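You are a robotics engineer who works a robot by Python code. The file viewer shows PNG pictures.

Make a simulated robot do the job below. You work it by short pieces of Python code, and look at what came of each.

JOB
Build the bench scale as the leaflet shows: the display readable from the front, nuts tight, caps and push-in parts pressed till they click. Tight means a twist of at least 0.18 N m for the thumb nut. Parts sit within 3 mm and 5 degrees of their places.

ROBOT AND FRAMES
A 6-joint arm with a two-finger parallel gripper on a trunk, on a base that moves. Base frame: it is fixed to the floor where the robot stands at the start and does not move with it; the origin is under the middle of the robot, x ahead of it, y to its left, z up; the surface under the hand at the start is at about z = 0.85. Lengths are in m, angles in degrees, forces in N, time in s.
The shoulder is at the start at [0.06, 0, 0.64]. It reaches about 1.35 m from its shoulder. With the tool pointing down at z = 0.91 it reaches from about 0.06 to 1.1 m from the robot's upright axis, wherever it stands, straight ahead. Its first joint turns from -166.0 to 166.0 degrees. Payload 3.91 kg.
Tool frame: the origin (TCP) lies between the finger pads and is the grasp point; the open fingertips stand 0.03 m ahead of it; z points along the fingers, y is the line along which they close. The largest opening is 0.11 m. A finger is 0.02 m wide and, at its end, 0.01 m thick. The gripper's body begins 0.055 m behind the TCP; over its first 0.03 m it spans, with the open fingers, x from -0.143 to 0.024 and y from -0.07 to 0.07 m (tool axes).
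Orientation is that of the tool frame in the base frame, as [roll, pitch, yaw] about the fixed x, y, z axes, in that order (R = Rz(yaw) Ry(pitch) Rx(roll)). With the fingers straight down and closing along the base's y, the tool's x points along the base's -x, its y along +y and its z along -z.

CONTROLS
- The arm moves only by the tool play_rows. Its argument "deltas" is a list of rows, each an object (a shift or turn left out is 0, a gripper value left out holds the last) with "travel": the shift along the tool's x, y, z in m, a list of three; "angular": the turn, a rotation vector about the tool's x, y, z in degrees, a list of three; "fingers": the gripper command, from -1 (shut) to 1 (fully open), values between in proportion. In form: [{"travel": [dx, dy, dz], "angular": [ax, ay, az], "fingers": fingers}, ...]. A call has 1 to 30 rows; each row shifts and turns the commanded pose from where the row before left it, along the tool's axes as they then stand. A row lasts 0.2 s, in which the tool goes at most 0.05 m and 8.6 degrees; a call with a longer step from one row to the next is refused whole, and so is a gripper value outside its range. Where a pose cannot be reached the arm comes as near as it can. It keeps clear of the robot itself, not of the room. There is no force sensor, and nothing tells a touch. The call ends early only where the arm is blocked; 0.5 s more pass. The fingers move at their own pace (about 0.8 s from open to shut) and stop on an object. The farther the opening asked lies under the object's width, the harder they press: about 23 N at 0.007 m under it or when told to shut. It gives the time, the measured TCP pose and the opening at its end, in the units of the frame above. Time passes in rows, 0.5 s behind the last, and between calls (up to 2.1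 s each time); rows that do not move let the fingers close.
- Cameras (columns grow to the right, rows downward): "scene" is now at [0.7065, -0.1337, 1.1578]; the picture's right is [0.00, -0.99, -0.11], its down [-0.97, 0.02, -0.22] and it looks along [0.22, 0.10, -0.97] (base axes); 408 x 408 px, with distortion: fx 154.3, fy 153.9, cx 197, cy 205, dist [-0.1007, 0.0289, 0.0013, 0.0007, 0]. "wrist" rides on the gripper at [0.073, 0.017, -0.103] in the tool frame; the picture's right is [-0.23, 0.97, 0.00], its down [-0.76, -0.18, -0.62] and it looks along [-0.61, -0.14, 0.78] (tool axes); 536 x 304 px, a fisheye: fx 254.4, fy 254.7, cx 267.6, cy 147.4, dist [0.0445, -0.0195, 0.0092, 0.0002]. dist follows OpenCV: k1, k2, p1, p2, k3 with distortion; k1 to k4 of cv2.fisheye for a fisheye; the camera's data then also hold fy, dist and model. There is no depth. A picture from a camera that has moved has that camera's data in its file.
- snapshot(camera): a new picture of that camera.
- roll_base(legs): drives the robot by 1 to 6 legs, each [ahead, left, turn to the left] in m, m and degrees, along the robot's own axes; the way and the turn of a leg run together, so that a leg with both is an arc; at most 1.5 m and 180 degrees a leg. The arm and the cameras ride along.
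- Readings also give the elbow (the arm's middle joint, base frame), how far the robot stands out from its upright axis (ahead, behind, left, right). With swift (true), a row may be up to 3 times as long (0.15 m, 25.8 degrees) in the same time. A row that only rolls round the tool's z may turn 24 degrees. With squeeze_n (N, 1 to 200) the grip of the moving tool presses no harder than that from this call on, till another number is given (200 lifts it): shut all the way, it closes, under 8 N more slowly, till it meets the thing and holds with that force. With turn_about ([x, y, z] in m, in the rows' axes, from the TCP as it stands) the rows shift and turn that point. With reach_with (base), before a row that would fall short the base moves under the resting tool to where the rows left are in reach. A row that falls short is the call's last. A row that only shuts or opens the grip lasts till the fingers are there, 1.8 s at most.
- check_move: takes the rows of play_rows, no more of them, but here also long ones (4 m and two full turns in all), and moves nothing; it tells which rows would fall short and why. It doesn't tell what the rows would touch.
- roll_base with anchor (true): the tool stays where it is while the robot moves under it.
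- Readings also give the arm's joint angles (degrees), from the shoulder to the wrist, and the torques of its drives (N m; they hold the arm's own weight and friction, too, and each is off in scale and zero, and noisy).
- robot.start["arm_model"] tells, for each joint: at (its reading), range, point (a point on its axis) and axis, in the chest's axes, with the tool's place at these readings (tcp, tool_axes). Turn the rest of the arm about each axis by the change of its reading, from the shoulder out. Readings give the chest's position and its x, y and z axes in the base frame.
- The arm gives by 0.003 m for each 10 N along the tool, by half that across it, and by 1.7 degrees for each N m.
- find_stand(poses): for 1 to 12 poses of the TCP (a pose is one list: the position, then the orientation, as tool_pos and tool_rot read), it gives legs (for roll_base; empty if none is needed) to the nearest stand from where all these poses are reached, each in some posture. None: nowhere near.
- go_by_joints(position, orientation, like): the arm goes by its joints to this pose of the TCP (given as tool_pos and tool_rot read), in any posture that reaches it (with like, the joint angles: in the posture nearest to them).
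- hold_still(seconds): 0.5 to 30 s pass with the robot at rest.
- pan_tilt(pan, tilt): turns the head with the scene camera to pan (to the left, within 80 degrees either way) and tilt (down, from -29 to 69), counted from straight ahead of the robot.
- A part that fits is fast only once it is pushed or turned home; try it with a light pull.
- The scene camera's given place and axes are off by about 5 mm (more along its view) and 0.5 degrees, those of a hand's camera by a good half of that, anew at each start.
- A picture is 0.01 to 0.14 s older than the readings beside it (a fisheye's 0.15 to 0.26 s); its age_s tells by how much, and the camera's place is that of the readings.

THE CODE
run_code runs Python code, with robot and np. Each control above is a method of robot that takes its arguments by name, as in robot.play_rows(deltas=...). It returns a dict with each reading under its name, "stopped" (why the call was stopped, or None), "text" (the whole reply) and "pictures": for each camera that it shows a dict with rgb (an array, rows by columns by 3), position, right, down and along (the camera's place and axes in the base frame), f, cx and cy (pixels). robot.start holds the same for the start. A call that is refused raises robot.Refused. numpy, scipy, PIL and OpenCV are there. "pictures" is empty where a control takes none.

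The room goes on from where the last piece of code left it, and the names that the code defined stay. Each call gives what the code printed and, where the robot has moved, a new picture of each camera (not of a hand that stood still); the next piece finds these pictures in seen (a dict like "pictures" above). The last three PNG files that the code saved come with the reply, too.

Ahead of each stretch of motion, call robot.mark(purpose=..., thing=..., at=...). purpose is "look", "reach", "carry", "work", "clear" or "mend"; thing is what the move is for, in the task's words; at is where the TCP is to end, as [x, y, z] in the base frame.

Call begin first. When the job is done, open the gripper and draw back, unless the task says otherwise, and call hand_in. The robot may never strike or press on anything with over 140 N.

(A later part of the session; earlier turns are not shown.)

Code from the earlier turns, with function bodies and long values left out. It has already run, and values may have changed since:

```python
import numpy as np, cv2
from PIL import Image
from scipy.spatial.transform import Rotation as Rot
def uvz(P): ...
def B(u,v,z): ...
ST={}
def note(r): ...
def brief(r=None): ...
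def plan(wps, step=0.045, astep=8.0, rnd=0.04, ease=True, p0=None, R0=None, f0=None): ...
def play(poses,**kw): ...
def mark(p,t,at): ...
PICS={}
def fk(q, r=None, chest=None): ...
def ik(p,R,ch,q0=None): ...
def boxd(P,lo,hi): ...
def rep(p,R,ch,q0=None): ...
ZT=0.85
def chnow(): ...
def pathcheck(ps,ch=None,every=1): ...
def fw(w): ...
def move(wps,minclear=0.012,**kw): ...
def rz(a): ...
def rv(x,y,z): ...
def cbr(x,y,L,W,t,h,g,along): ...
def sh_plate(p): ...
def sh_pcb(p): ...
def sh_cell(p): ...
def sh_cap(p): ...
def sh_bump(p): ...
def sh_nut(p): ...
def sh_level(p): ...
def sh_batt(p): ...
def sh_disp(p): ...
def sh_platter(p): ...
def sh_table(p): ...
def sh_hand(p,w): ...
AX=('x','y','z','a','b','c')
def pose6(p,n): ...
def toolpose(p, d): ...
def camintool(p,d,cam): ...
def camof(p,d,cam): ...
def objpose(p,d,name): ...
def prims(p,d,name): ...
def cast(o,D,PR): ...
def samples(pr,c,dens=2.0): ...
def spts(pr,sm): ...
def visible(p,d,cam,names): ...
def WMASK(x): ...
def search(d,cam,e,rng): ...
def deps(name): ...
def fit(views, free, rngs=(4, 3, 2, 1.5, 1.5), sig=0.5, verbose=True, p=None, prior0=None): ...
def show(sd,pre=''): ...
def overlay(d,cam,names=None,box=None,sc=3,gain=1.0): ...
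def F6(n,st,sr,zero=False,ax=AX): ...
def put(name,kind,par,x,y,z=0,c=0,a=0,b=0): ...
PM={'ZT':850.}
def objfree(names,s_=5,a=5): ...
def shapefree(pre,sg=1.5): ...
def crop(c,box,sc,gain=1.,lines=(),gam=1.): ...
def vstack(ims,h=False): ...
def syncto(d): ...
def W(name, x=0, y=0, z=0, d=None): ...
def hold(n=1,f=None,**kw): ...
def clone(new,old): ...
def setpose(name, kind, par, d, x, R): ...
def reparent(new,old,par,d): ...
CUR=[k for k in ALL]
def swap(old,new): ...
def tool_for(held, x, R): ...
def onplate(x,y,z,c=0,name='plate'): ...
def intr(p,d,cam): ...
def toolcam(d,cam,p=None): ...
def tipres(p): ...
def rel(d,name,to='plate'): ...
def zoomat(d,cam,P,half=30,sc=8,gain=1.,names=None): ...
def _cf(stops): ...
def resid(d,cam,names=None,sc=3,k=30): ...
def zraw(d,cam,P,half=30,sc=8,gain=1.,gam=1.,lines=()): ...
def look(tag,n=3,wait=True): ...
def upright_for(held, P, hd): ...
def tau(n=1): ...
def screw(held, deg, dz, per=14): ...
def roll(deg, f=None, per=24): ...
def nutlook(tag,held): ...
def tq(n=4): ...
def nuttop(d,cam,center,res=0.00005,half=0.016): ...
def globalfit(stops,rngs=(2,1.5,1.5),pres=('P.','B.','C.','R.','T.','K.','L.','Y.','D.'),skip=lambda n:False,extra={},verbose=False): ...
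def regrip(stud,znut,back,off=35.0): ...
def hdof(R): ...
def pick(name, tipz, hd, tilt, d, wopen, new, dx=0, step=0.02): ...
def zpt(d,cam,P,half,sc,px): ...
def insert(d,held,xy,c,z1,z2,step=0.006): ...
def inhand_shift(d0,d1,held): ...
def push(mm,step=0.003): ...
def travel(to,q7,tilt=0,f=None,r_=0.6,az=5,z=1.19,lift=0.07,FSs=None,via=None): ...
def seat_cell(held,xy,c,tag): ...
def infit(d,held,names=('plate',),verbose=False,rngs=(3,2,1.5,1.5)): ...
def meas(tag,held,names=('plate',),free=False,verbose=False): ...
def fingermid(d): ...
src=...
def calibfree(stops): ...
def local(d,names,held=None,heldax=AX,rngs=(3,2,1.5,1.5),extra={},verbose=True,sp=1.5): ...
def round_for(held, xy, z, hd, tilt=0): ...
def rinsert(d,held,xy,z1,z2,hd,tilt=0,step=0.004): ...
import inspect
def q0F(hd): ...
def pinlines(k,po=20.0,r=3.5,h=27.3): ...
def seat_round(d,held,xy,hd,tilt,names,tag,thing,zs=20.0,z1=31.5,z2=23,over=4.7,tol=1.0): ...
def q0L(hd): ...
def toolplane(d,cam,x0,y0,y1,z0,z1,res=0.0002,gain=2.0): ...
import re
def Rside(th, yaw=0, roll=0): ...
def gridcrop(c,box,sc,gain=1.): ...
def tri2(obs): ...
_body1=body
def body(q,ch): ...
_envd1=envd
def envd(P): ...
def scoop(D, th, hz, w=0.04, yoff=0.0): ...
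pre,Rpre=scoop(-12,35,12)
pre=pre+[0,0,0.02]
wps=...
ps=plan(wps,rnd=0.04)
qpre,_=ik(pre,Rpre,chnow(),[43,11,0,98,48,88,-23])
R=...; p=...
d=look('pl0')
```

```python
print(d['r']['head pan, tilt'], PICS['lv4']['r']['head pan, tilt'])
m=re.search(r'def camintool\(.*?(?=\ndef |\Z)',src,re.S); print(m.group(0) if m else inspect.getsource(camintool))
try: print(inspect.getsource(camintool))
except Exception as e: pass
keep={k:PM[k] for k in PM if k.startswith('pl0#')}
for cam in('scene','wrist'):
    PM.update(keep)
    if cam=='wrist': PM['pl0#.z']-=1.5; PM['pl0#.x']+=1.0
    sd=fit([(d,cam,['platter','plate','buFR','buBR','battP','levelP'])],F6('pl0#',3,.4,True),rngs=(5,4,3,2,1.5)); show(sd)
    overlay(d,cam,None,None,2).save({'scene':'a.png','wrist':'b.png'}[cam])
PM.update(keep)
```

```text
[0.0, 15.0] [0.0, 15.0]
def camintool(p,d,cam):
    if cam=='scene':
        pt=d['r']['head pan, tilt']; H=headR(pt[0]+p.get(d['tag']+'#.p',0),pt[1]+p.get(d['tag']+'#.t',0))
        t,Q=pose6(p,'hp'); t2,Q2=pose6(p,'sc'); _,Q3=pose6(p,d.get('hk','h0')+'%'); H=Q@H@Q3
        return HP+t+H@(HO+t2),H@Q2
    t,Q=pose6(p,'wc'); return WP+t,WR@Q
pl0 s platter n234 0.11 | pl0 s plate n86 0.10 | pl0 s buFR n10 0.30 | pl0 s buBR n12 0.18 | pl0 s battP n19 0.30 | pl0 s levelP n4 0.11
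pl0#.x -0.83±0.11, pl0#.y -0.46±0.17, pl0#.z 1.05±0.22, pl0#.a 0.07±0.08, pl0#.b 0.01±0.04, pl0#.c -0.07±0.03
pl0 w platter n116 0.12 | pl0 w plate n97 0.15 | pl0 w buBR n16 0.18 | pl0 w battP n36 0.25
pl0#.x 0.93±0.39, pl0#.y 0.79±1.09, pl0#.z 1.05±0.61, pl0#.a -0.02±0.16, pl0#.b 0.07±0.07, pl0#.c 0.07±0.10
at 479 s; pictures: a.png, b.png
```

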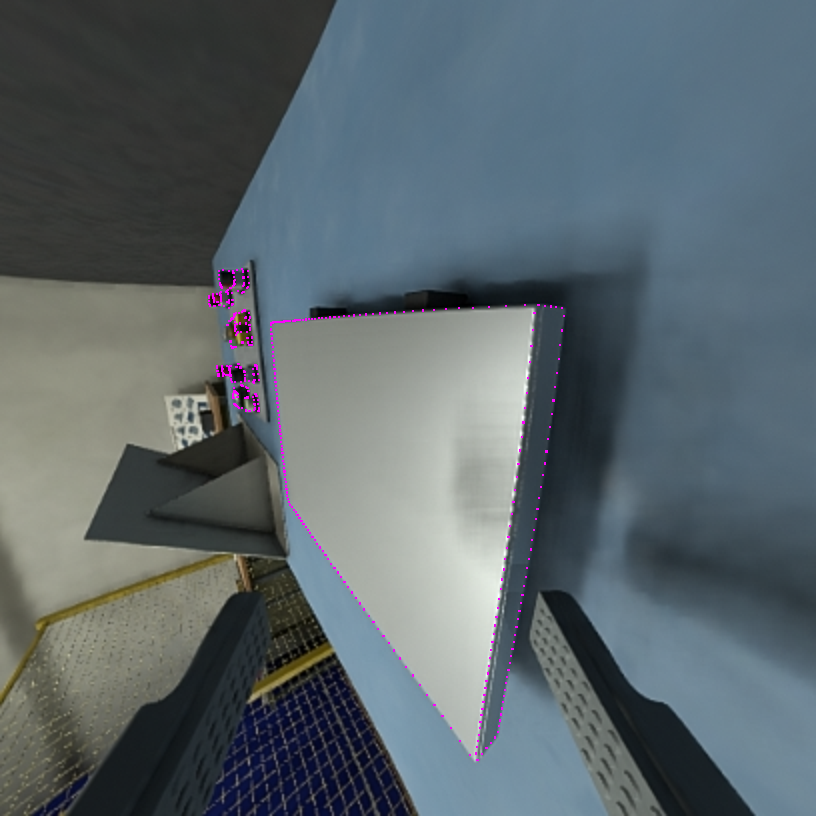

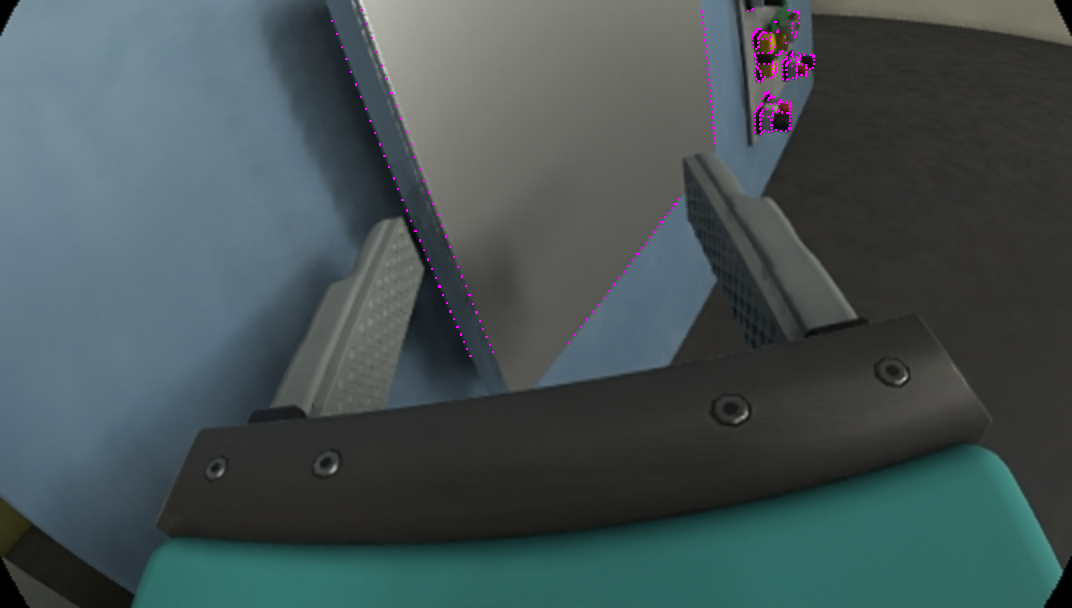

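```python
PM['pl0#.x']=0.0
syncto(d)
wps=[scoop(-8,33,14),scoop(12,24,20.3),scoop(26,15,20.8),scoop(42,9,21.2)]
mark('reach','platter',wps[-1][0])
# dense poses so that the lower fingertip follows the planned curve
Ds=[(-9,34,21),(-5,32,15),(3,28.5,17.5),(12,24,20.3),(20,19,20.7),(28,14.5,20.9),(35,11.3,21.1),(40,9.6,21.2),(42,9,21.2)]
ps=[(*scoop(*x),fw(0.08)) for x in Ds]
pathcheck(ps); 
for p_,R_,_ in ps: print([(uvz(p_+R_@np.array(x))*1000)[[0,2]].round(1) for x in((0,-.04,.03),(0,-.05,.03),(0,-.0545,.002),(0,.04,.03))])
play(ps); brief()
d=look('pl1'); local(d,['platter','plate'],sp=3,rngs=(6,4,3,2,1.5))
x,Rt=toolpose(PM,d); print('tip',[((x+Rt@np.array(y))*1000).round(1) for y in((0,-.04,.03),(0,-.05,.03),(0,-.0545,.002))])
vstack([overlay(d,'scene',None,None,2),overlay(d,'wrist',None,None,2)],True).save('a.png')
```

```text
rows 9 ikerr 0.0000 {'leaf': (492, 'upper'), 'table': (12, 'grip'), 'wall': (48, 'wrist')} q5 88.0 97.0 q6 -36.0 -27.0
[array([1462.5,  875.6]), array([1468.1,  867.3]), array([1493.9,  879.2]), array([1417.8,  941.9])]
[array([1459.3,  867.2]), array([1464.6,  858.7]), array([1490.7,  869.7]), array([1416.9,  935.1])]
[array([1452.4,  865.6]), array([1457.2,  856.8]), array([1484. ,  866.2]), array([1414.3,  935.9])]
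[array([1444.1,  865. ]), array([1448.2,  855.8]), array([1475.6,  863.1]), array([1411.6,  938.1])]
[array([1436.2,  863.7]), array([1439.4,  854.3]), array([1467.4,  859.2]), array([1410.1,  939.4])]
[array([1428. ,  863.4]), array([1430.5,  853.8]), array([1458.7,  856.4]), array([1407.9,  940.9])]
[array([1420.7,  863.8]), array([1422.7,  854. ]), array([1451. ,  855.1]), array([1405.1,  942.2])]
[array([1415.6,  864.1]), array([1417.3,  854.2]), array([1445.7,  854.5]), array([1402.3,  943. ])]
[array([1413.6,  864.2]), array([1415.2,  854.3]), array([1443.5,  854.2]), array([1401.1,  943.2])]
t 481.3 stopped None uvz [1.4362 0.3678 0.9092] rot [98.7, 0.0, -116.1] w 0.08
  q [46.0, 13.5, 0.0, 109.9, 74.4, 97.5, -35.6] tau [0.3, -35.7, 0.56, -18.36, 1.34, 0.82, -0.09] err mm [-0.5  0.7  0.8] deg [0.13 0.27 0.21]
pl1 s platter n122 0.30 | pl1 s plate n48 0.14 | pl1 w platter n76 0.53 | pl1 w plate n121 0.16
pl1#.x -1.49±0.10, pl1#.y -0.32±0.13, pl1#.z -1.95±0.11, pl1#.a 0.02±0.05, pl1#.b 0.05±0.02, pl1#.c -0.10±0.03, pl1#.p 0.03±0.03, pl1#.t 0.07±0.04
tip [array([1410.8,  367.2,  863.2]), array([1412.3,  367.2,  853.3]), array([1440.7,  367.3,  853.1])]
at 482 s; pictures: scene, wrist, a.png
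```

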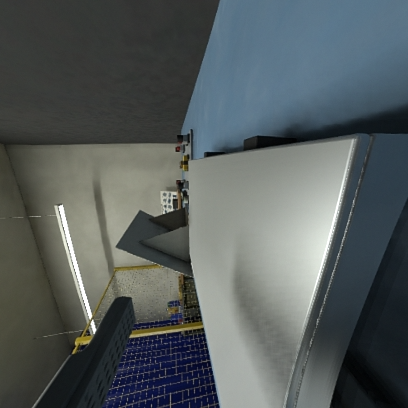

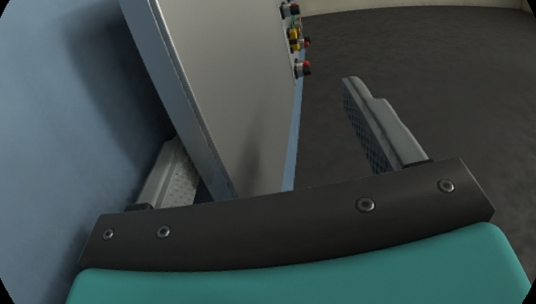

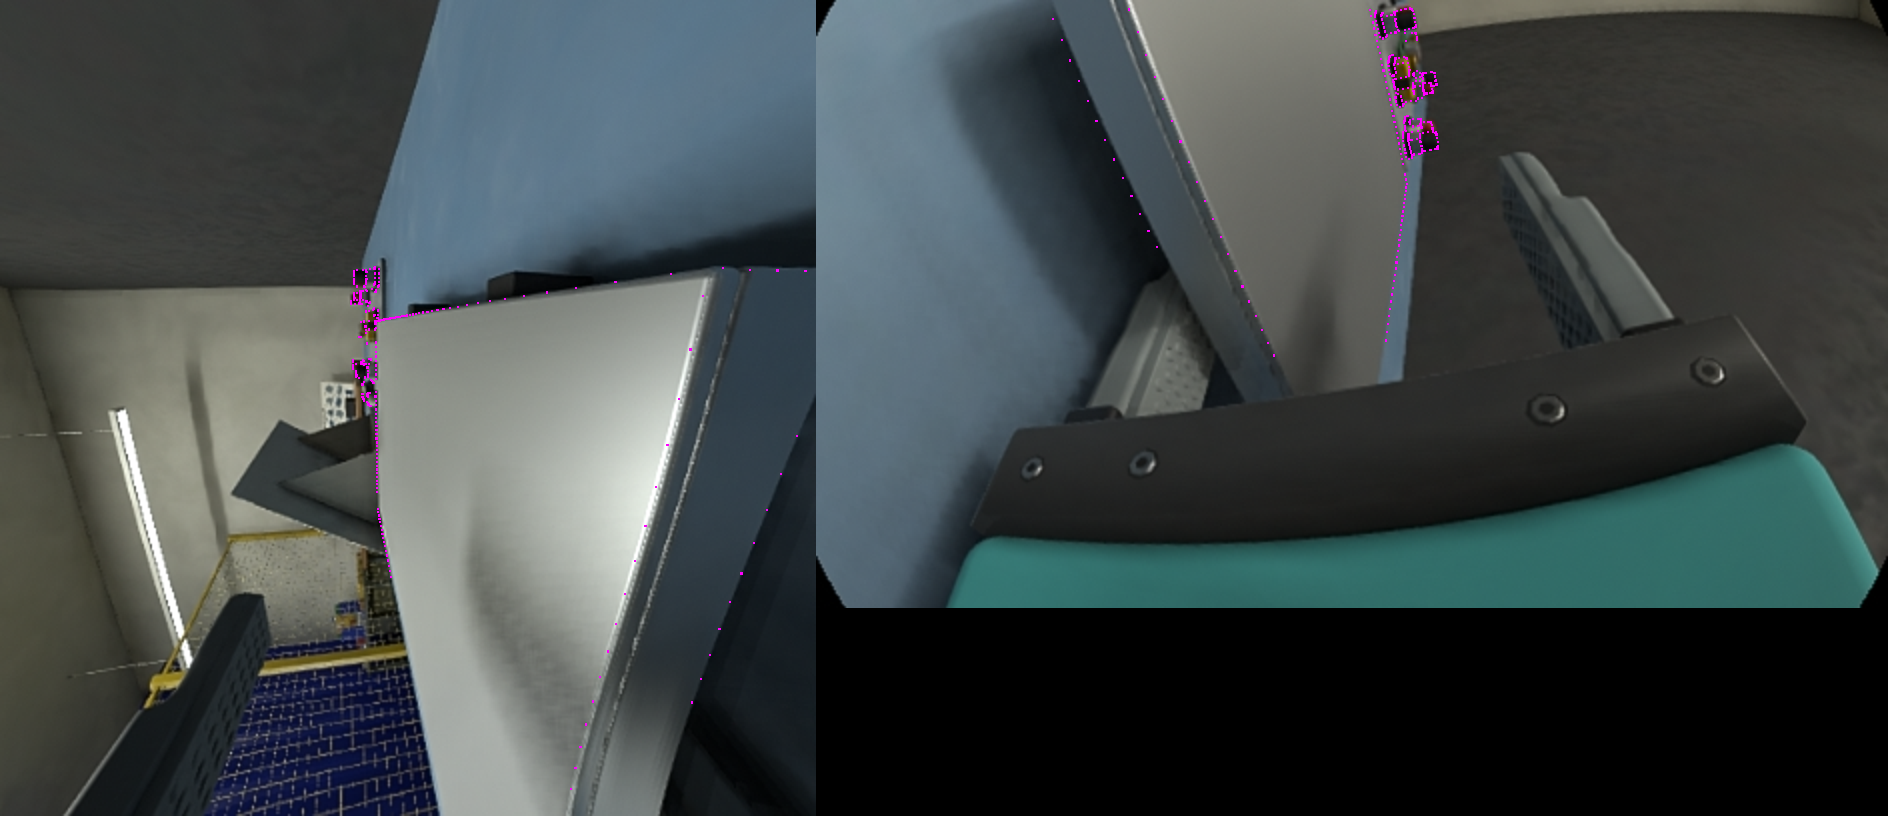

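```python
mark('reach','platter',ST['cp'])
r=hold(1,-1); print(r['grip_width'])
# platter in the hand: parallel to the fingers
x,Rt=toolpose(PM,d); th=np.radians(9)
Rp_=Rt@np.array([[0,-1,0],[0,0,1],[-1,0,0]],float)  # columns: platter x,y,z in tool axes
print(Rp_.round(2))
d=look('pl2')
vstack([Image.fromarray(d[c]['rgb'].astype(np.uint8)).resize((d[c]['rgb'].shape[1]*2,d[c]['rgb'].shape[0]*2),Image.BICUBIC) for c in('scene','wrist')],True).save('a.png')
print(d['r']['joint torques'],d['r']['grip_width'])
```

```text
0.0146
[[ 0.99 -0.   -0.15]
 [ 0.    1.   -0.  ]
 [ 0.15  0.    0.99]]
[0.29, -35.65, 0.36, -18.76, 1.37, 1.09, -0.12] 0.0146
at 483 s; pictures: scene, wrist, a.png
```

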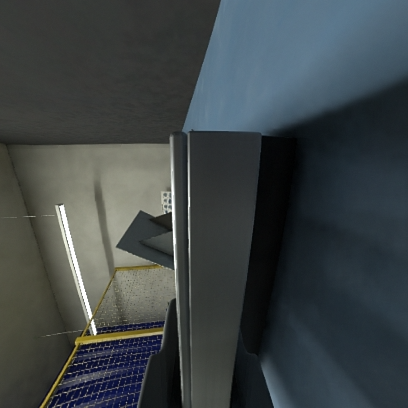

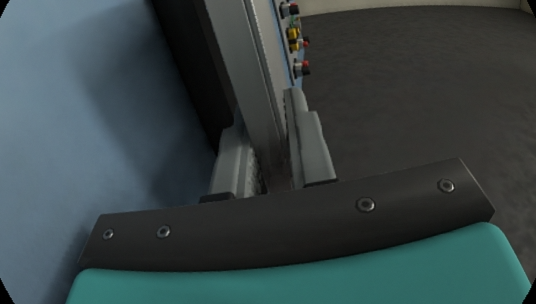

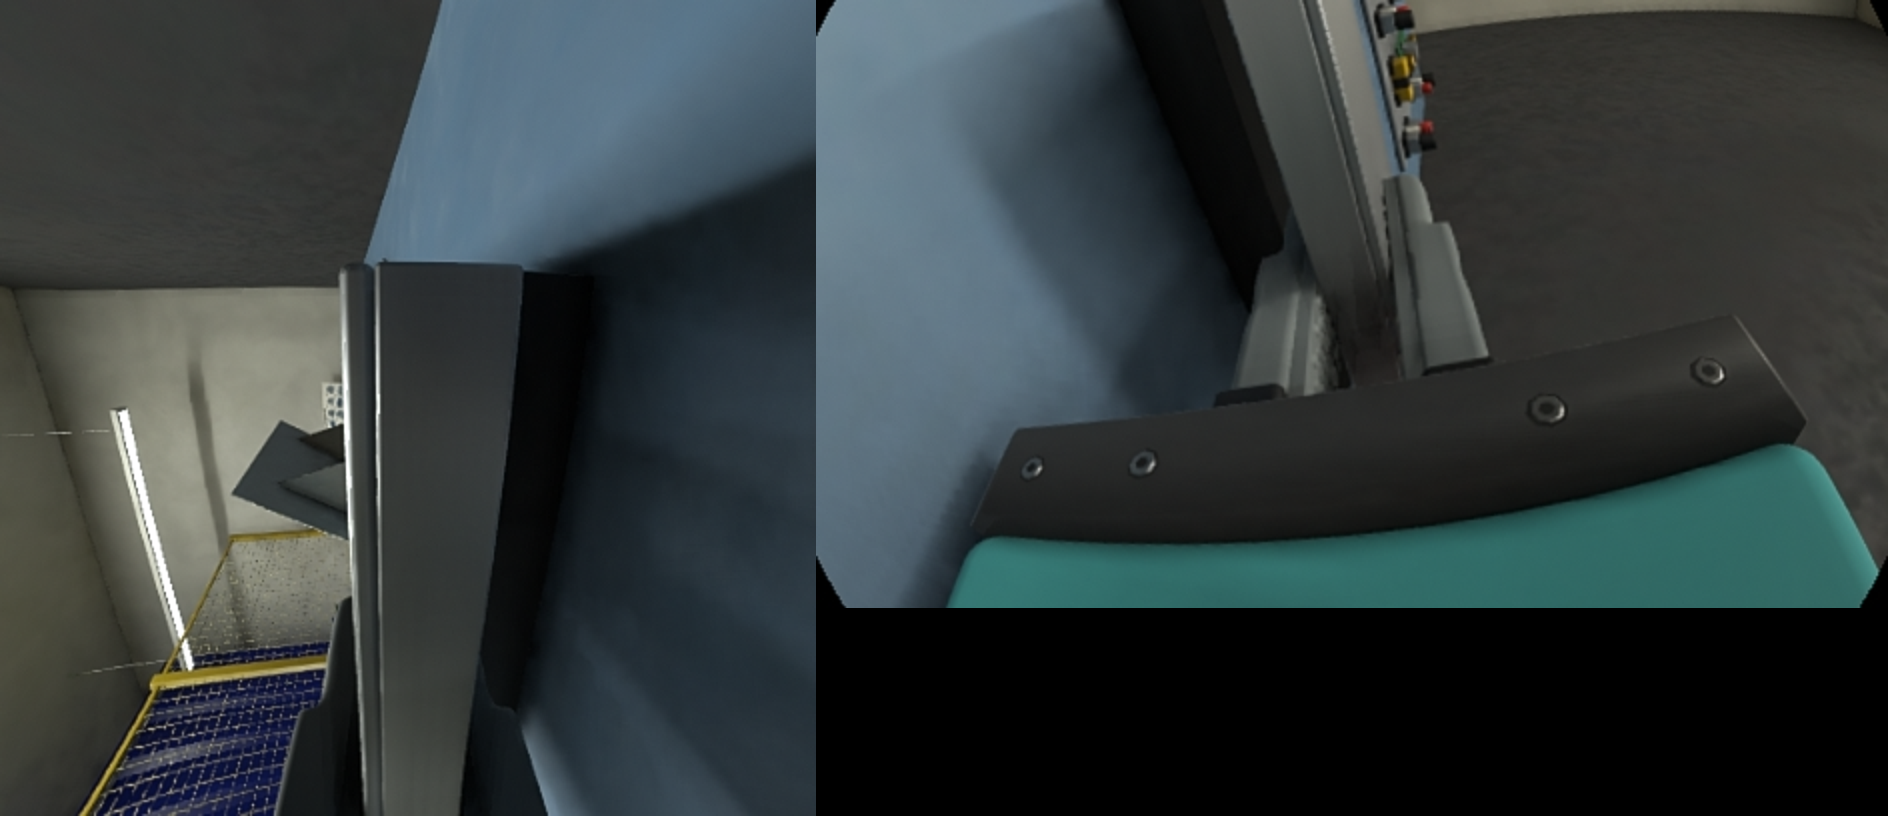

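```python
note(robot.pan_tilt(pan=0,tilt=0)); HK='h7'
d2=look('pl3')
p1=ST['cp']+[0,0,0.035]
mark('carry','platter',p1)
play(plan([(p1,)],step=0.01))
d=look('pl4')
def big(d,c,s=2): return Image.fromarray(d[c]['rgb'].astype(np.uint8)).resize((d[c]['rgb'].shape[1]*s,d[c]['rgb'].shape[0]*s),Image.BICUBIC)
vstack([big(d2,'scene'),big(d,'scene')],True).save('a.png'); vstack([big(d2,'wrist'),big(d,'wrist')]).save('b.png')
print(d2['r']['joint torques'],d['r']['joint torques'],d['r']['grip_width'])
```

```text
[0.7, -36.17, 0.83, -18.85, 1.2, 0.98, -0.18] [1.48, -35.54, 0.31, -19.87, 1.87, 1.16, -0.11] 0.0147
at 487 s; pictures: scene, wrist, a.png, b.png
```

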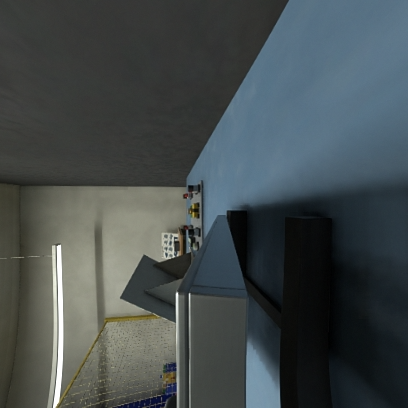

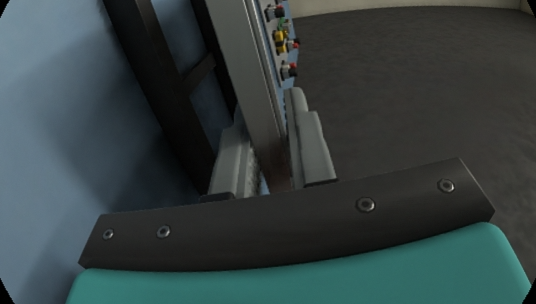

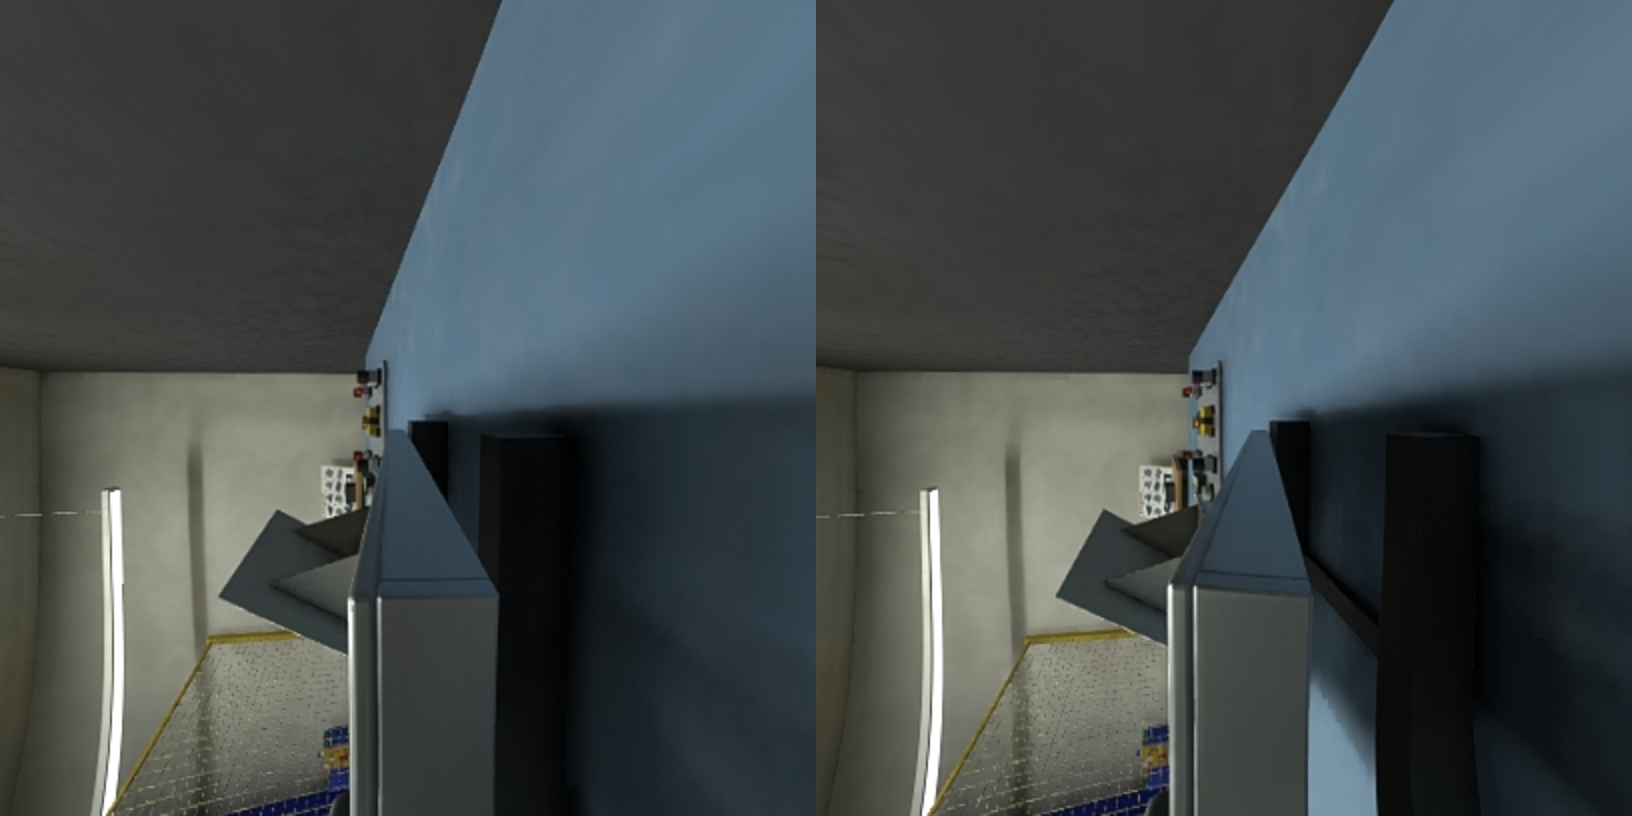

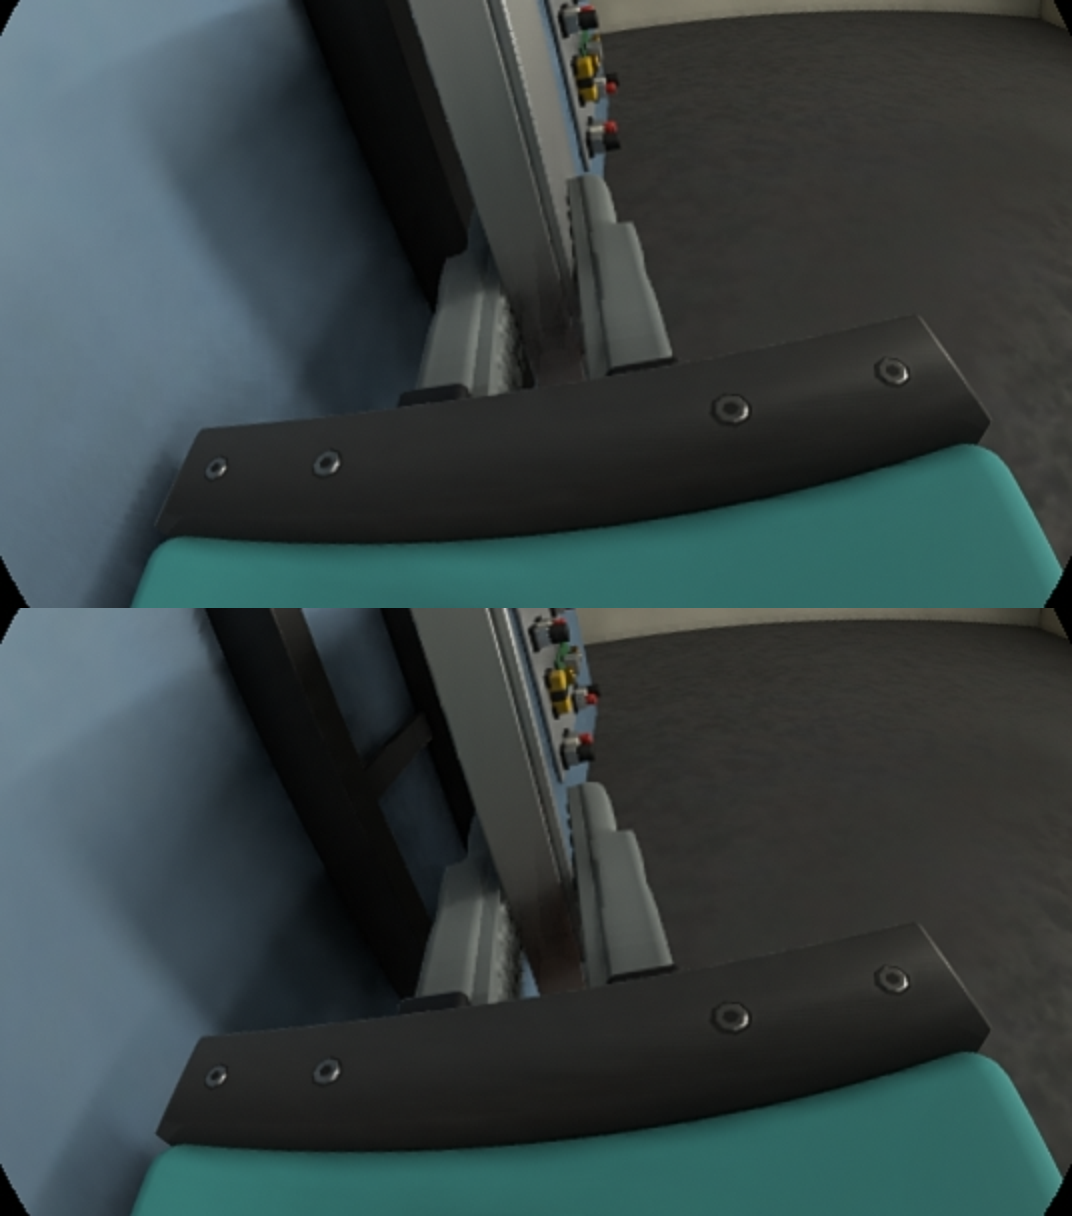

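```python
PLAT0={k:PM[k] for k in PM if k.startswith('platter.')}
def pl_set(d,delta,D=44.,lat=0.):
    # guess: skirt's inner bottom corner on the lower pad, platter turned by delta (far side down)
    x,Rt=toolpose(PM,d); Q=Rt@np.array([[0,-1,0],[0,0,1],[-1,0,0]],float)@rv(0,-delta,0)
    c=x+Rt@np.array([lat/1000,-0.0073,0.030-(D-3)/1000]); o=c-Q@np.array([0.122,0,-0.015])
    setpose('platter','platter','table',d,o,Q)
def pl_tool(d):
    x,Rt=toolpose(PM,d); o,Q=objpose(PM,d,'platter'); M=(Rt@np.array([[0,-1,0],[0,0,1],[-1,0,0]],float)).T@Q
    c=Rt.T@(o+Q@np.array([0.122,0,-0.015])-x)*1000
    return c.round(2),np.degrees(Rot.from_matrix(M).as_rotvec()).round(2)
def pl_pts(d):
    o,Q=objpose(PM,d,'platter'); op,Qp=objpose(PM,d,'plate')
    return {k:(Qp.T@(o+Q@np.array(v)/1000-op)*1000).round(1) for k,v in dict(farB=(-125,90,-15),farF=(-125,-90,-15),nearB=(125,90,-15),nearF=(125,-90,-15)).items()}
def pl_fit(d,names=('plate','buBR','buBL','buFR','battP','capBR','capBL'),cams=('scene','wrist'),rngs=(6,4,3,2,1.5,1.5),verbose=True,sp=2.):
    t=d['tag']; fr=F6(t+'#',sp,.15,True); fr.update({t+'#.p':(0.,.25),t+'#.t':(0.,.2)}); fr.update(F6('platter',4,2))
    sd=fit([(d,cam,list(names)+['platter']) for cam in cams],fr,rngs=rngs,verbose=verbose)
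    if verbose: show(sd)
    print('in tool',*pl_tool(d)); return sd
for dd,de in ((d2,0.5),(d,9.5)):
    dd['objs']=list(CUR); pl_set(dd,de); print([round(float(PM['platter.'+a]),1) for a in AX]); pl_fit(dd)
    o,Q=objpose(PM,dd,'platter'); s_=(1.2625-(o+Q@np.array([0,0,-.015]))[0])/Q[0,0]; print('skirt above table at far rail edge',((o+Q@np.array([s_,0,-.015]))[2]*1000-PM['ZT']).round(1))
    overlay(dd,'scene',None,(130,150,330,408),3,1.5).save('a.png' if dd is d2 else 'b.png')
overlay(d,'wrist',None,None,2,1.5).save('c.png')
```

```text
[1325.0, 367.1, 49.6, 0.1, -9.0, 0.1]
pl3 s plate n39 0.15 | pl3 s buBR n15 0.09 | pl3 s buBL n5 0.11 | pl3 s buFR n14 0.35 | pl3 s battP n14 0.25 | pl3 s capBR n4 0.50 | pl3 s capBL n8 0.30 | pl3 s platter n68 0.22 | pl3 w plate n125 0.19 | pl3 w buBR n18 0.32 | pl3 w buBL n15 0.17 | pl3 w buFR n20 0.14 | pl3 w battP n29 0.35 | pl3 w capBR n9 0.36 | pl3 w capBL n18 0.29 | pl3 w platter n50 0.28
pl3#.x -0.16±1.30, pl3#.y 0.41±0.94, pl3#.z -0.16±0.73, pl3#.a 0.01±0.09, pl3#.b -0.09±0.08, pl3#.c -0.01±0.10, pl3#.p 0.00±0.03, pl3#.t 0.01±0.06, platter.x 1322.57±1.30, platter.y 372.19±0.81, platter.z 51.26±0.58, platter.a -0.05±0.10, platter.b -7.44±0.09, platter.c -2.01±0.21
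in tool [-0.14 -8.47 -8.53] [-0.2   1.15 -2.08]
skirt above table at far rail edge 28.3
[1326.8, 368.2, 65.2, 0.0, -18.3, 0.0]
pl4 s plate n59 0.13 | pl4 s buBR n10 0.42 | pl4 s buBL n7 0.19 | pl4 s buFR n10 0.10 | pl4 s battP n17 0.26 | pl4 s capBL n13 0.40 | pl4 s platter n108 0.15 | pl4 w plate n135 0.14 | pl4 w buBR n16 0.29 | pl4 w buBL n11 0.29 | pl4 w buFR n22 0.12 | pl4 w battP n27 0.24 | pl4 w capBR n6 0.29 | pl4 w capBL n14 0.44 | pl4 w platter n13 0.32
pl4#.x 0.13±1.19, pl4#.y -1.16±0.85, pl4#.z -0.69±0.73, pl4#.a 0.01±0.08, pl4#.b -0.14±0.08, pl4#.c 0.06±0.10, pl4#.p 0.05±0.02, pl4#.t 0.00±0.05, platter.x 1330.02±1.21, platter.y 367.15±0.71, platter.z 63.64±0.61, platter.a -0.64±0.10, platter.b -18.97±0.10, platter.c 0.30±0.15
in tool [ -0.81  -7.29 -13.82] [ -0.68 -10.03   0.29]
skirt above table at far rail edge 24.6
at 487 s; pictures: a.png, b.png, c.png
```

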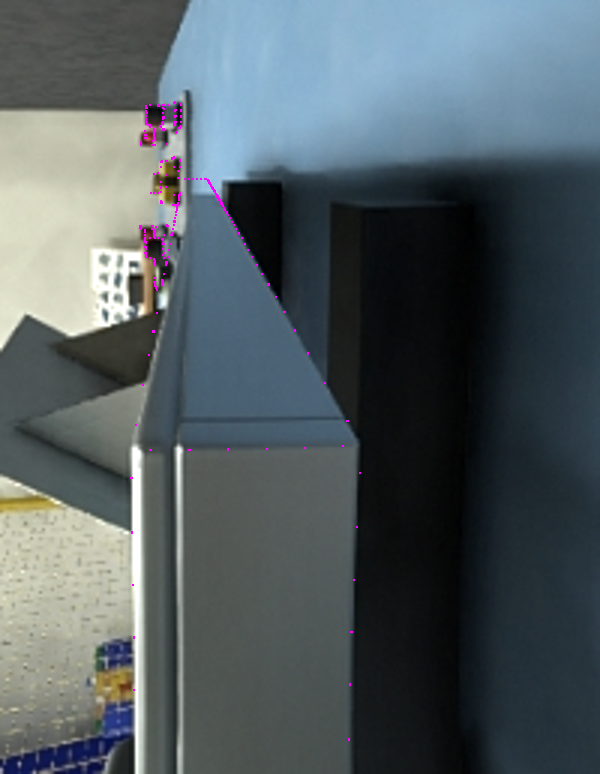

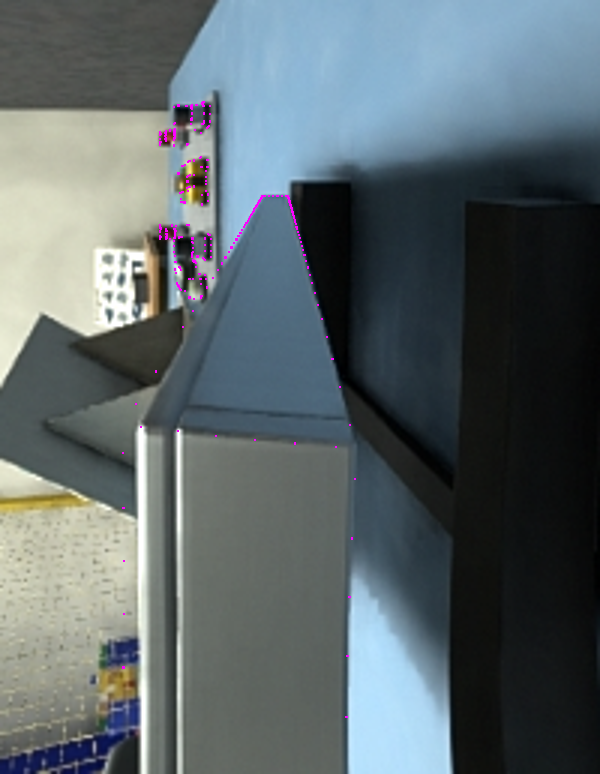

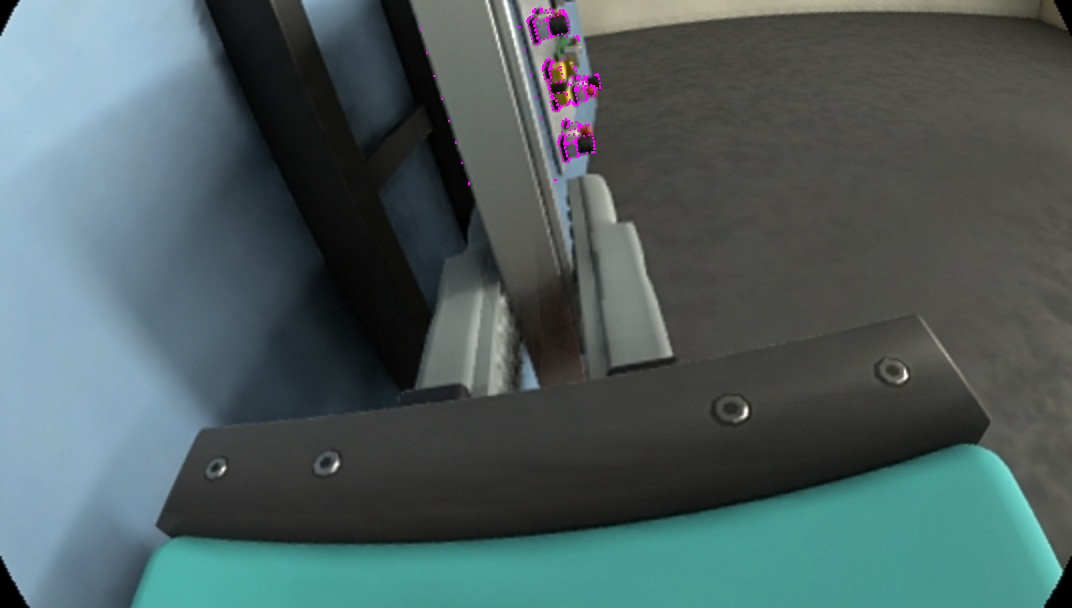

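```python
R1=Rside(-2.5,0); p0=ST['cp'].copy(); piv=p0+ST['cR']@np.array([0,0,-0.012])
pA=piv+[0,0,0.008]-R1@np.array([0,0,-0.012]); pB=pA+[0,0,0.032]
mark('carry','platter',pB)
ps=plan([(pA,R1),(pB,R1)],step=0.01,astep=2.5,rnd=0.004); pathcheck(ps); play(ps)
d=look('pl5'); print(d['r']['joint torques'],d['r']['grip_width'])
pl_set(d,17.); pl_fit(d); print(pl_pts(d))
overlay(d,'scene',None,None,2,1.5).save('a.png'); overlay(d,'wrist',None,None,2,1.5).save('b.png')
```

```text
rows 9 ikerr 0.0000 {'leaf': (493, 'upper'), 'table': (31, 'wrist'), 'wall': (48, 'wrist')} q5 99.0 104.0 q6 -33.0 -30.0
[0.79, -36.12, 1.03, -20.75, 2.45, 1.46, -0.12] 0.0147
pl5 s plate n22 0.10 | pl5 s buBR n11 0.09 | pl5 s buBL n7 0.08 | pl5 s battP n19 0.19 | pl5 s capBL n10 0.27 | pl5 s platter n58 0.25 | pl5 w platter n47 0.45
pl5#.x -0.93±1.67, pl5#.y 0.18±1.44, pl5#.z -0.43±1.26, pl5#.a -0.03±0.14, pl5#.b -0.04±0.12, pl5#.c 0.00±0.13, pl5#.p -0.03±0.10, pl5#.t 0.03±0.14, platter.x 1329.38±1.71, platter.y 368.01±1.06, platter.z 111.66±1.15, platter.a -0.09±0.18, platter.b -14.57±0.14, platter.c 0.39±0.22
in tool [ -1.51  -7.61 -15.43] [ -0.22 -17.13   0.39]
{'farB': array([362. ,  11.5,  55.6]), 'farF': array([ 350.5, -168.1,   56.2]), 'nearB': array([603.5,  -3.7, 118.5]), 'nearF': array([ 592. , -183.3,  119. ])}
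at 490 s; pictures: scene, wrist, a.png, b.png
```

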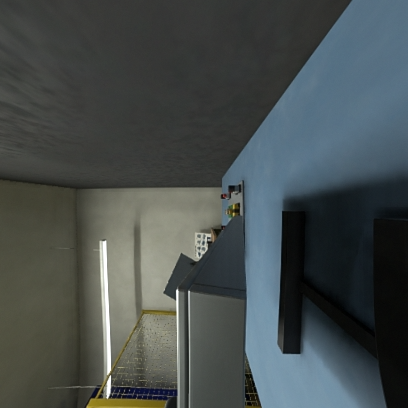

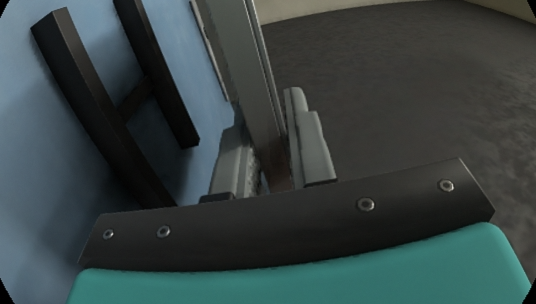

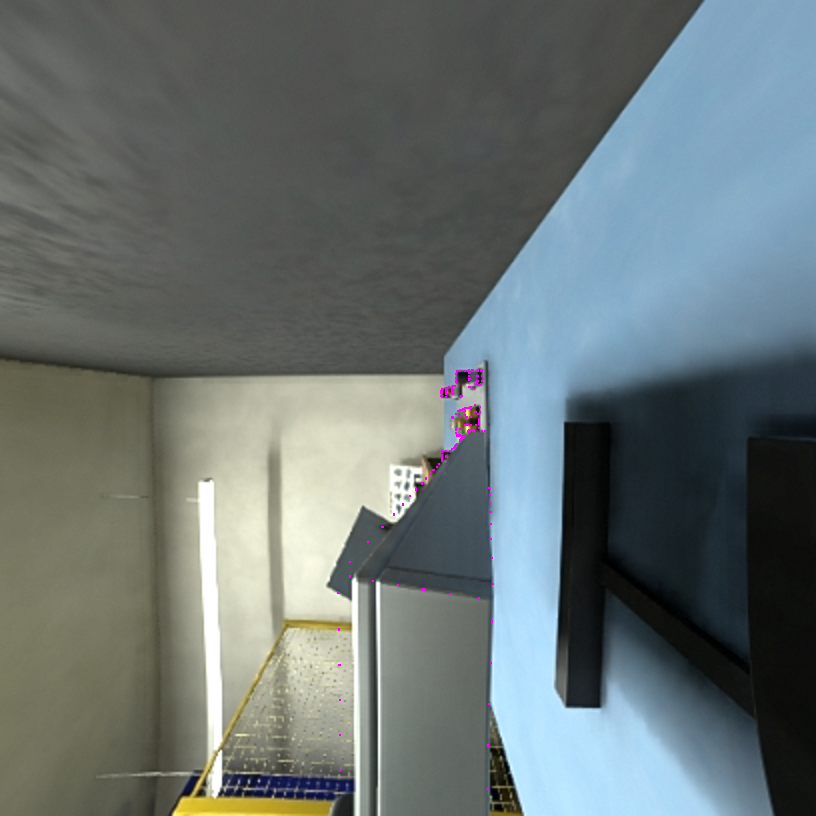

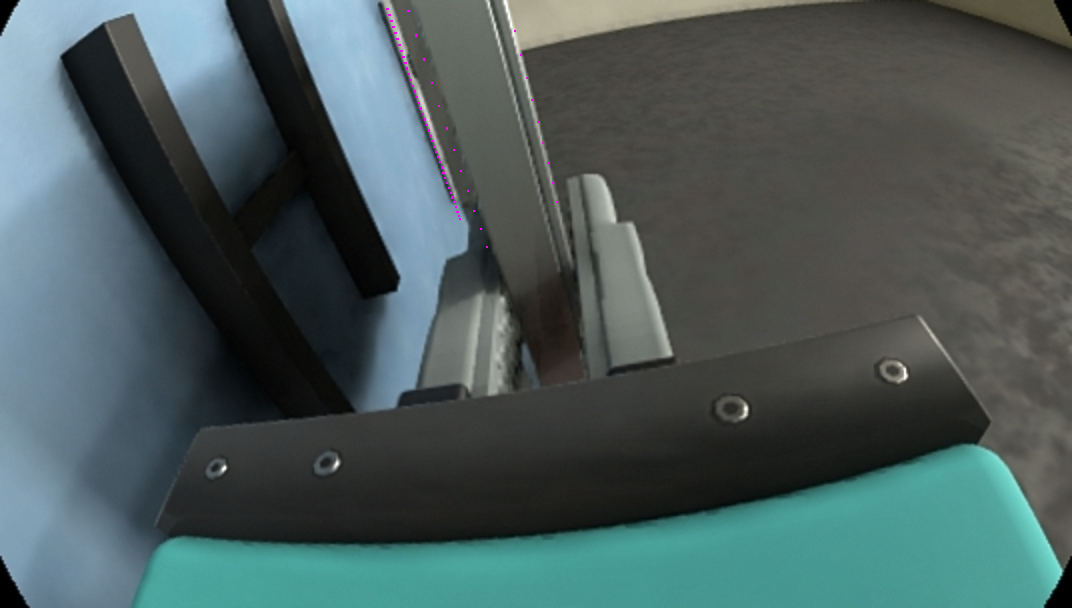

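```python
cs=camof(PM,d,'scene'); cw=camof(PM,d,'wrist')
gridcrop(cs,(165,200,265,320),9,2.2).save('a.png'); gridcrop(cw,(180,0,300,130),8,1.6).save('b.png')
```

```text
at 490 s; pictures: a.png, b.png
```

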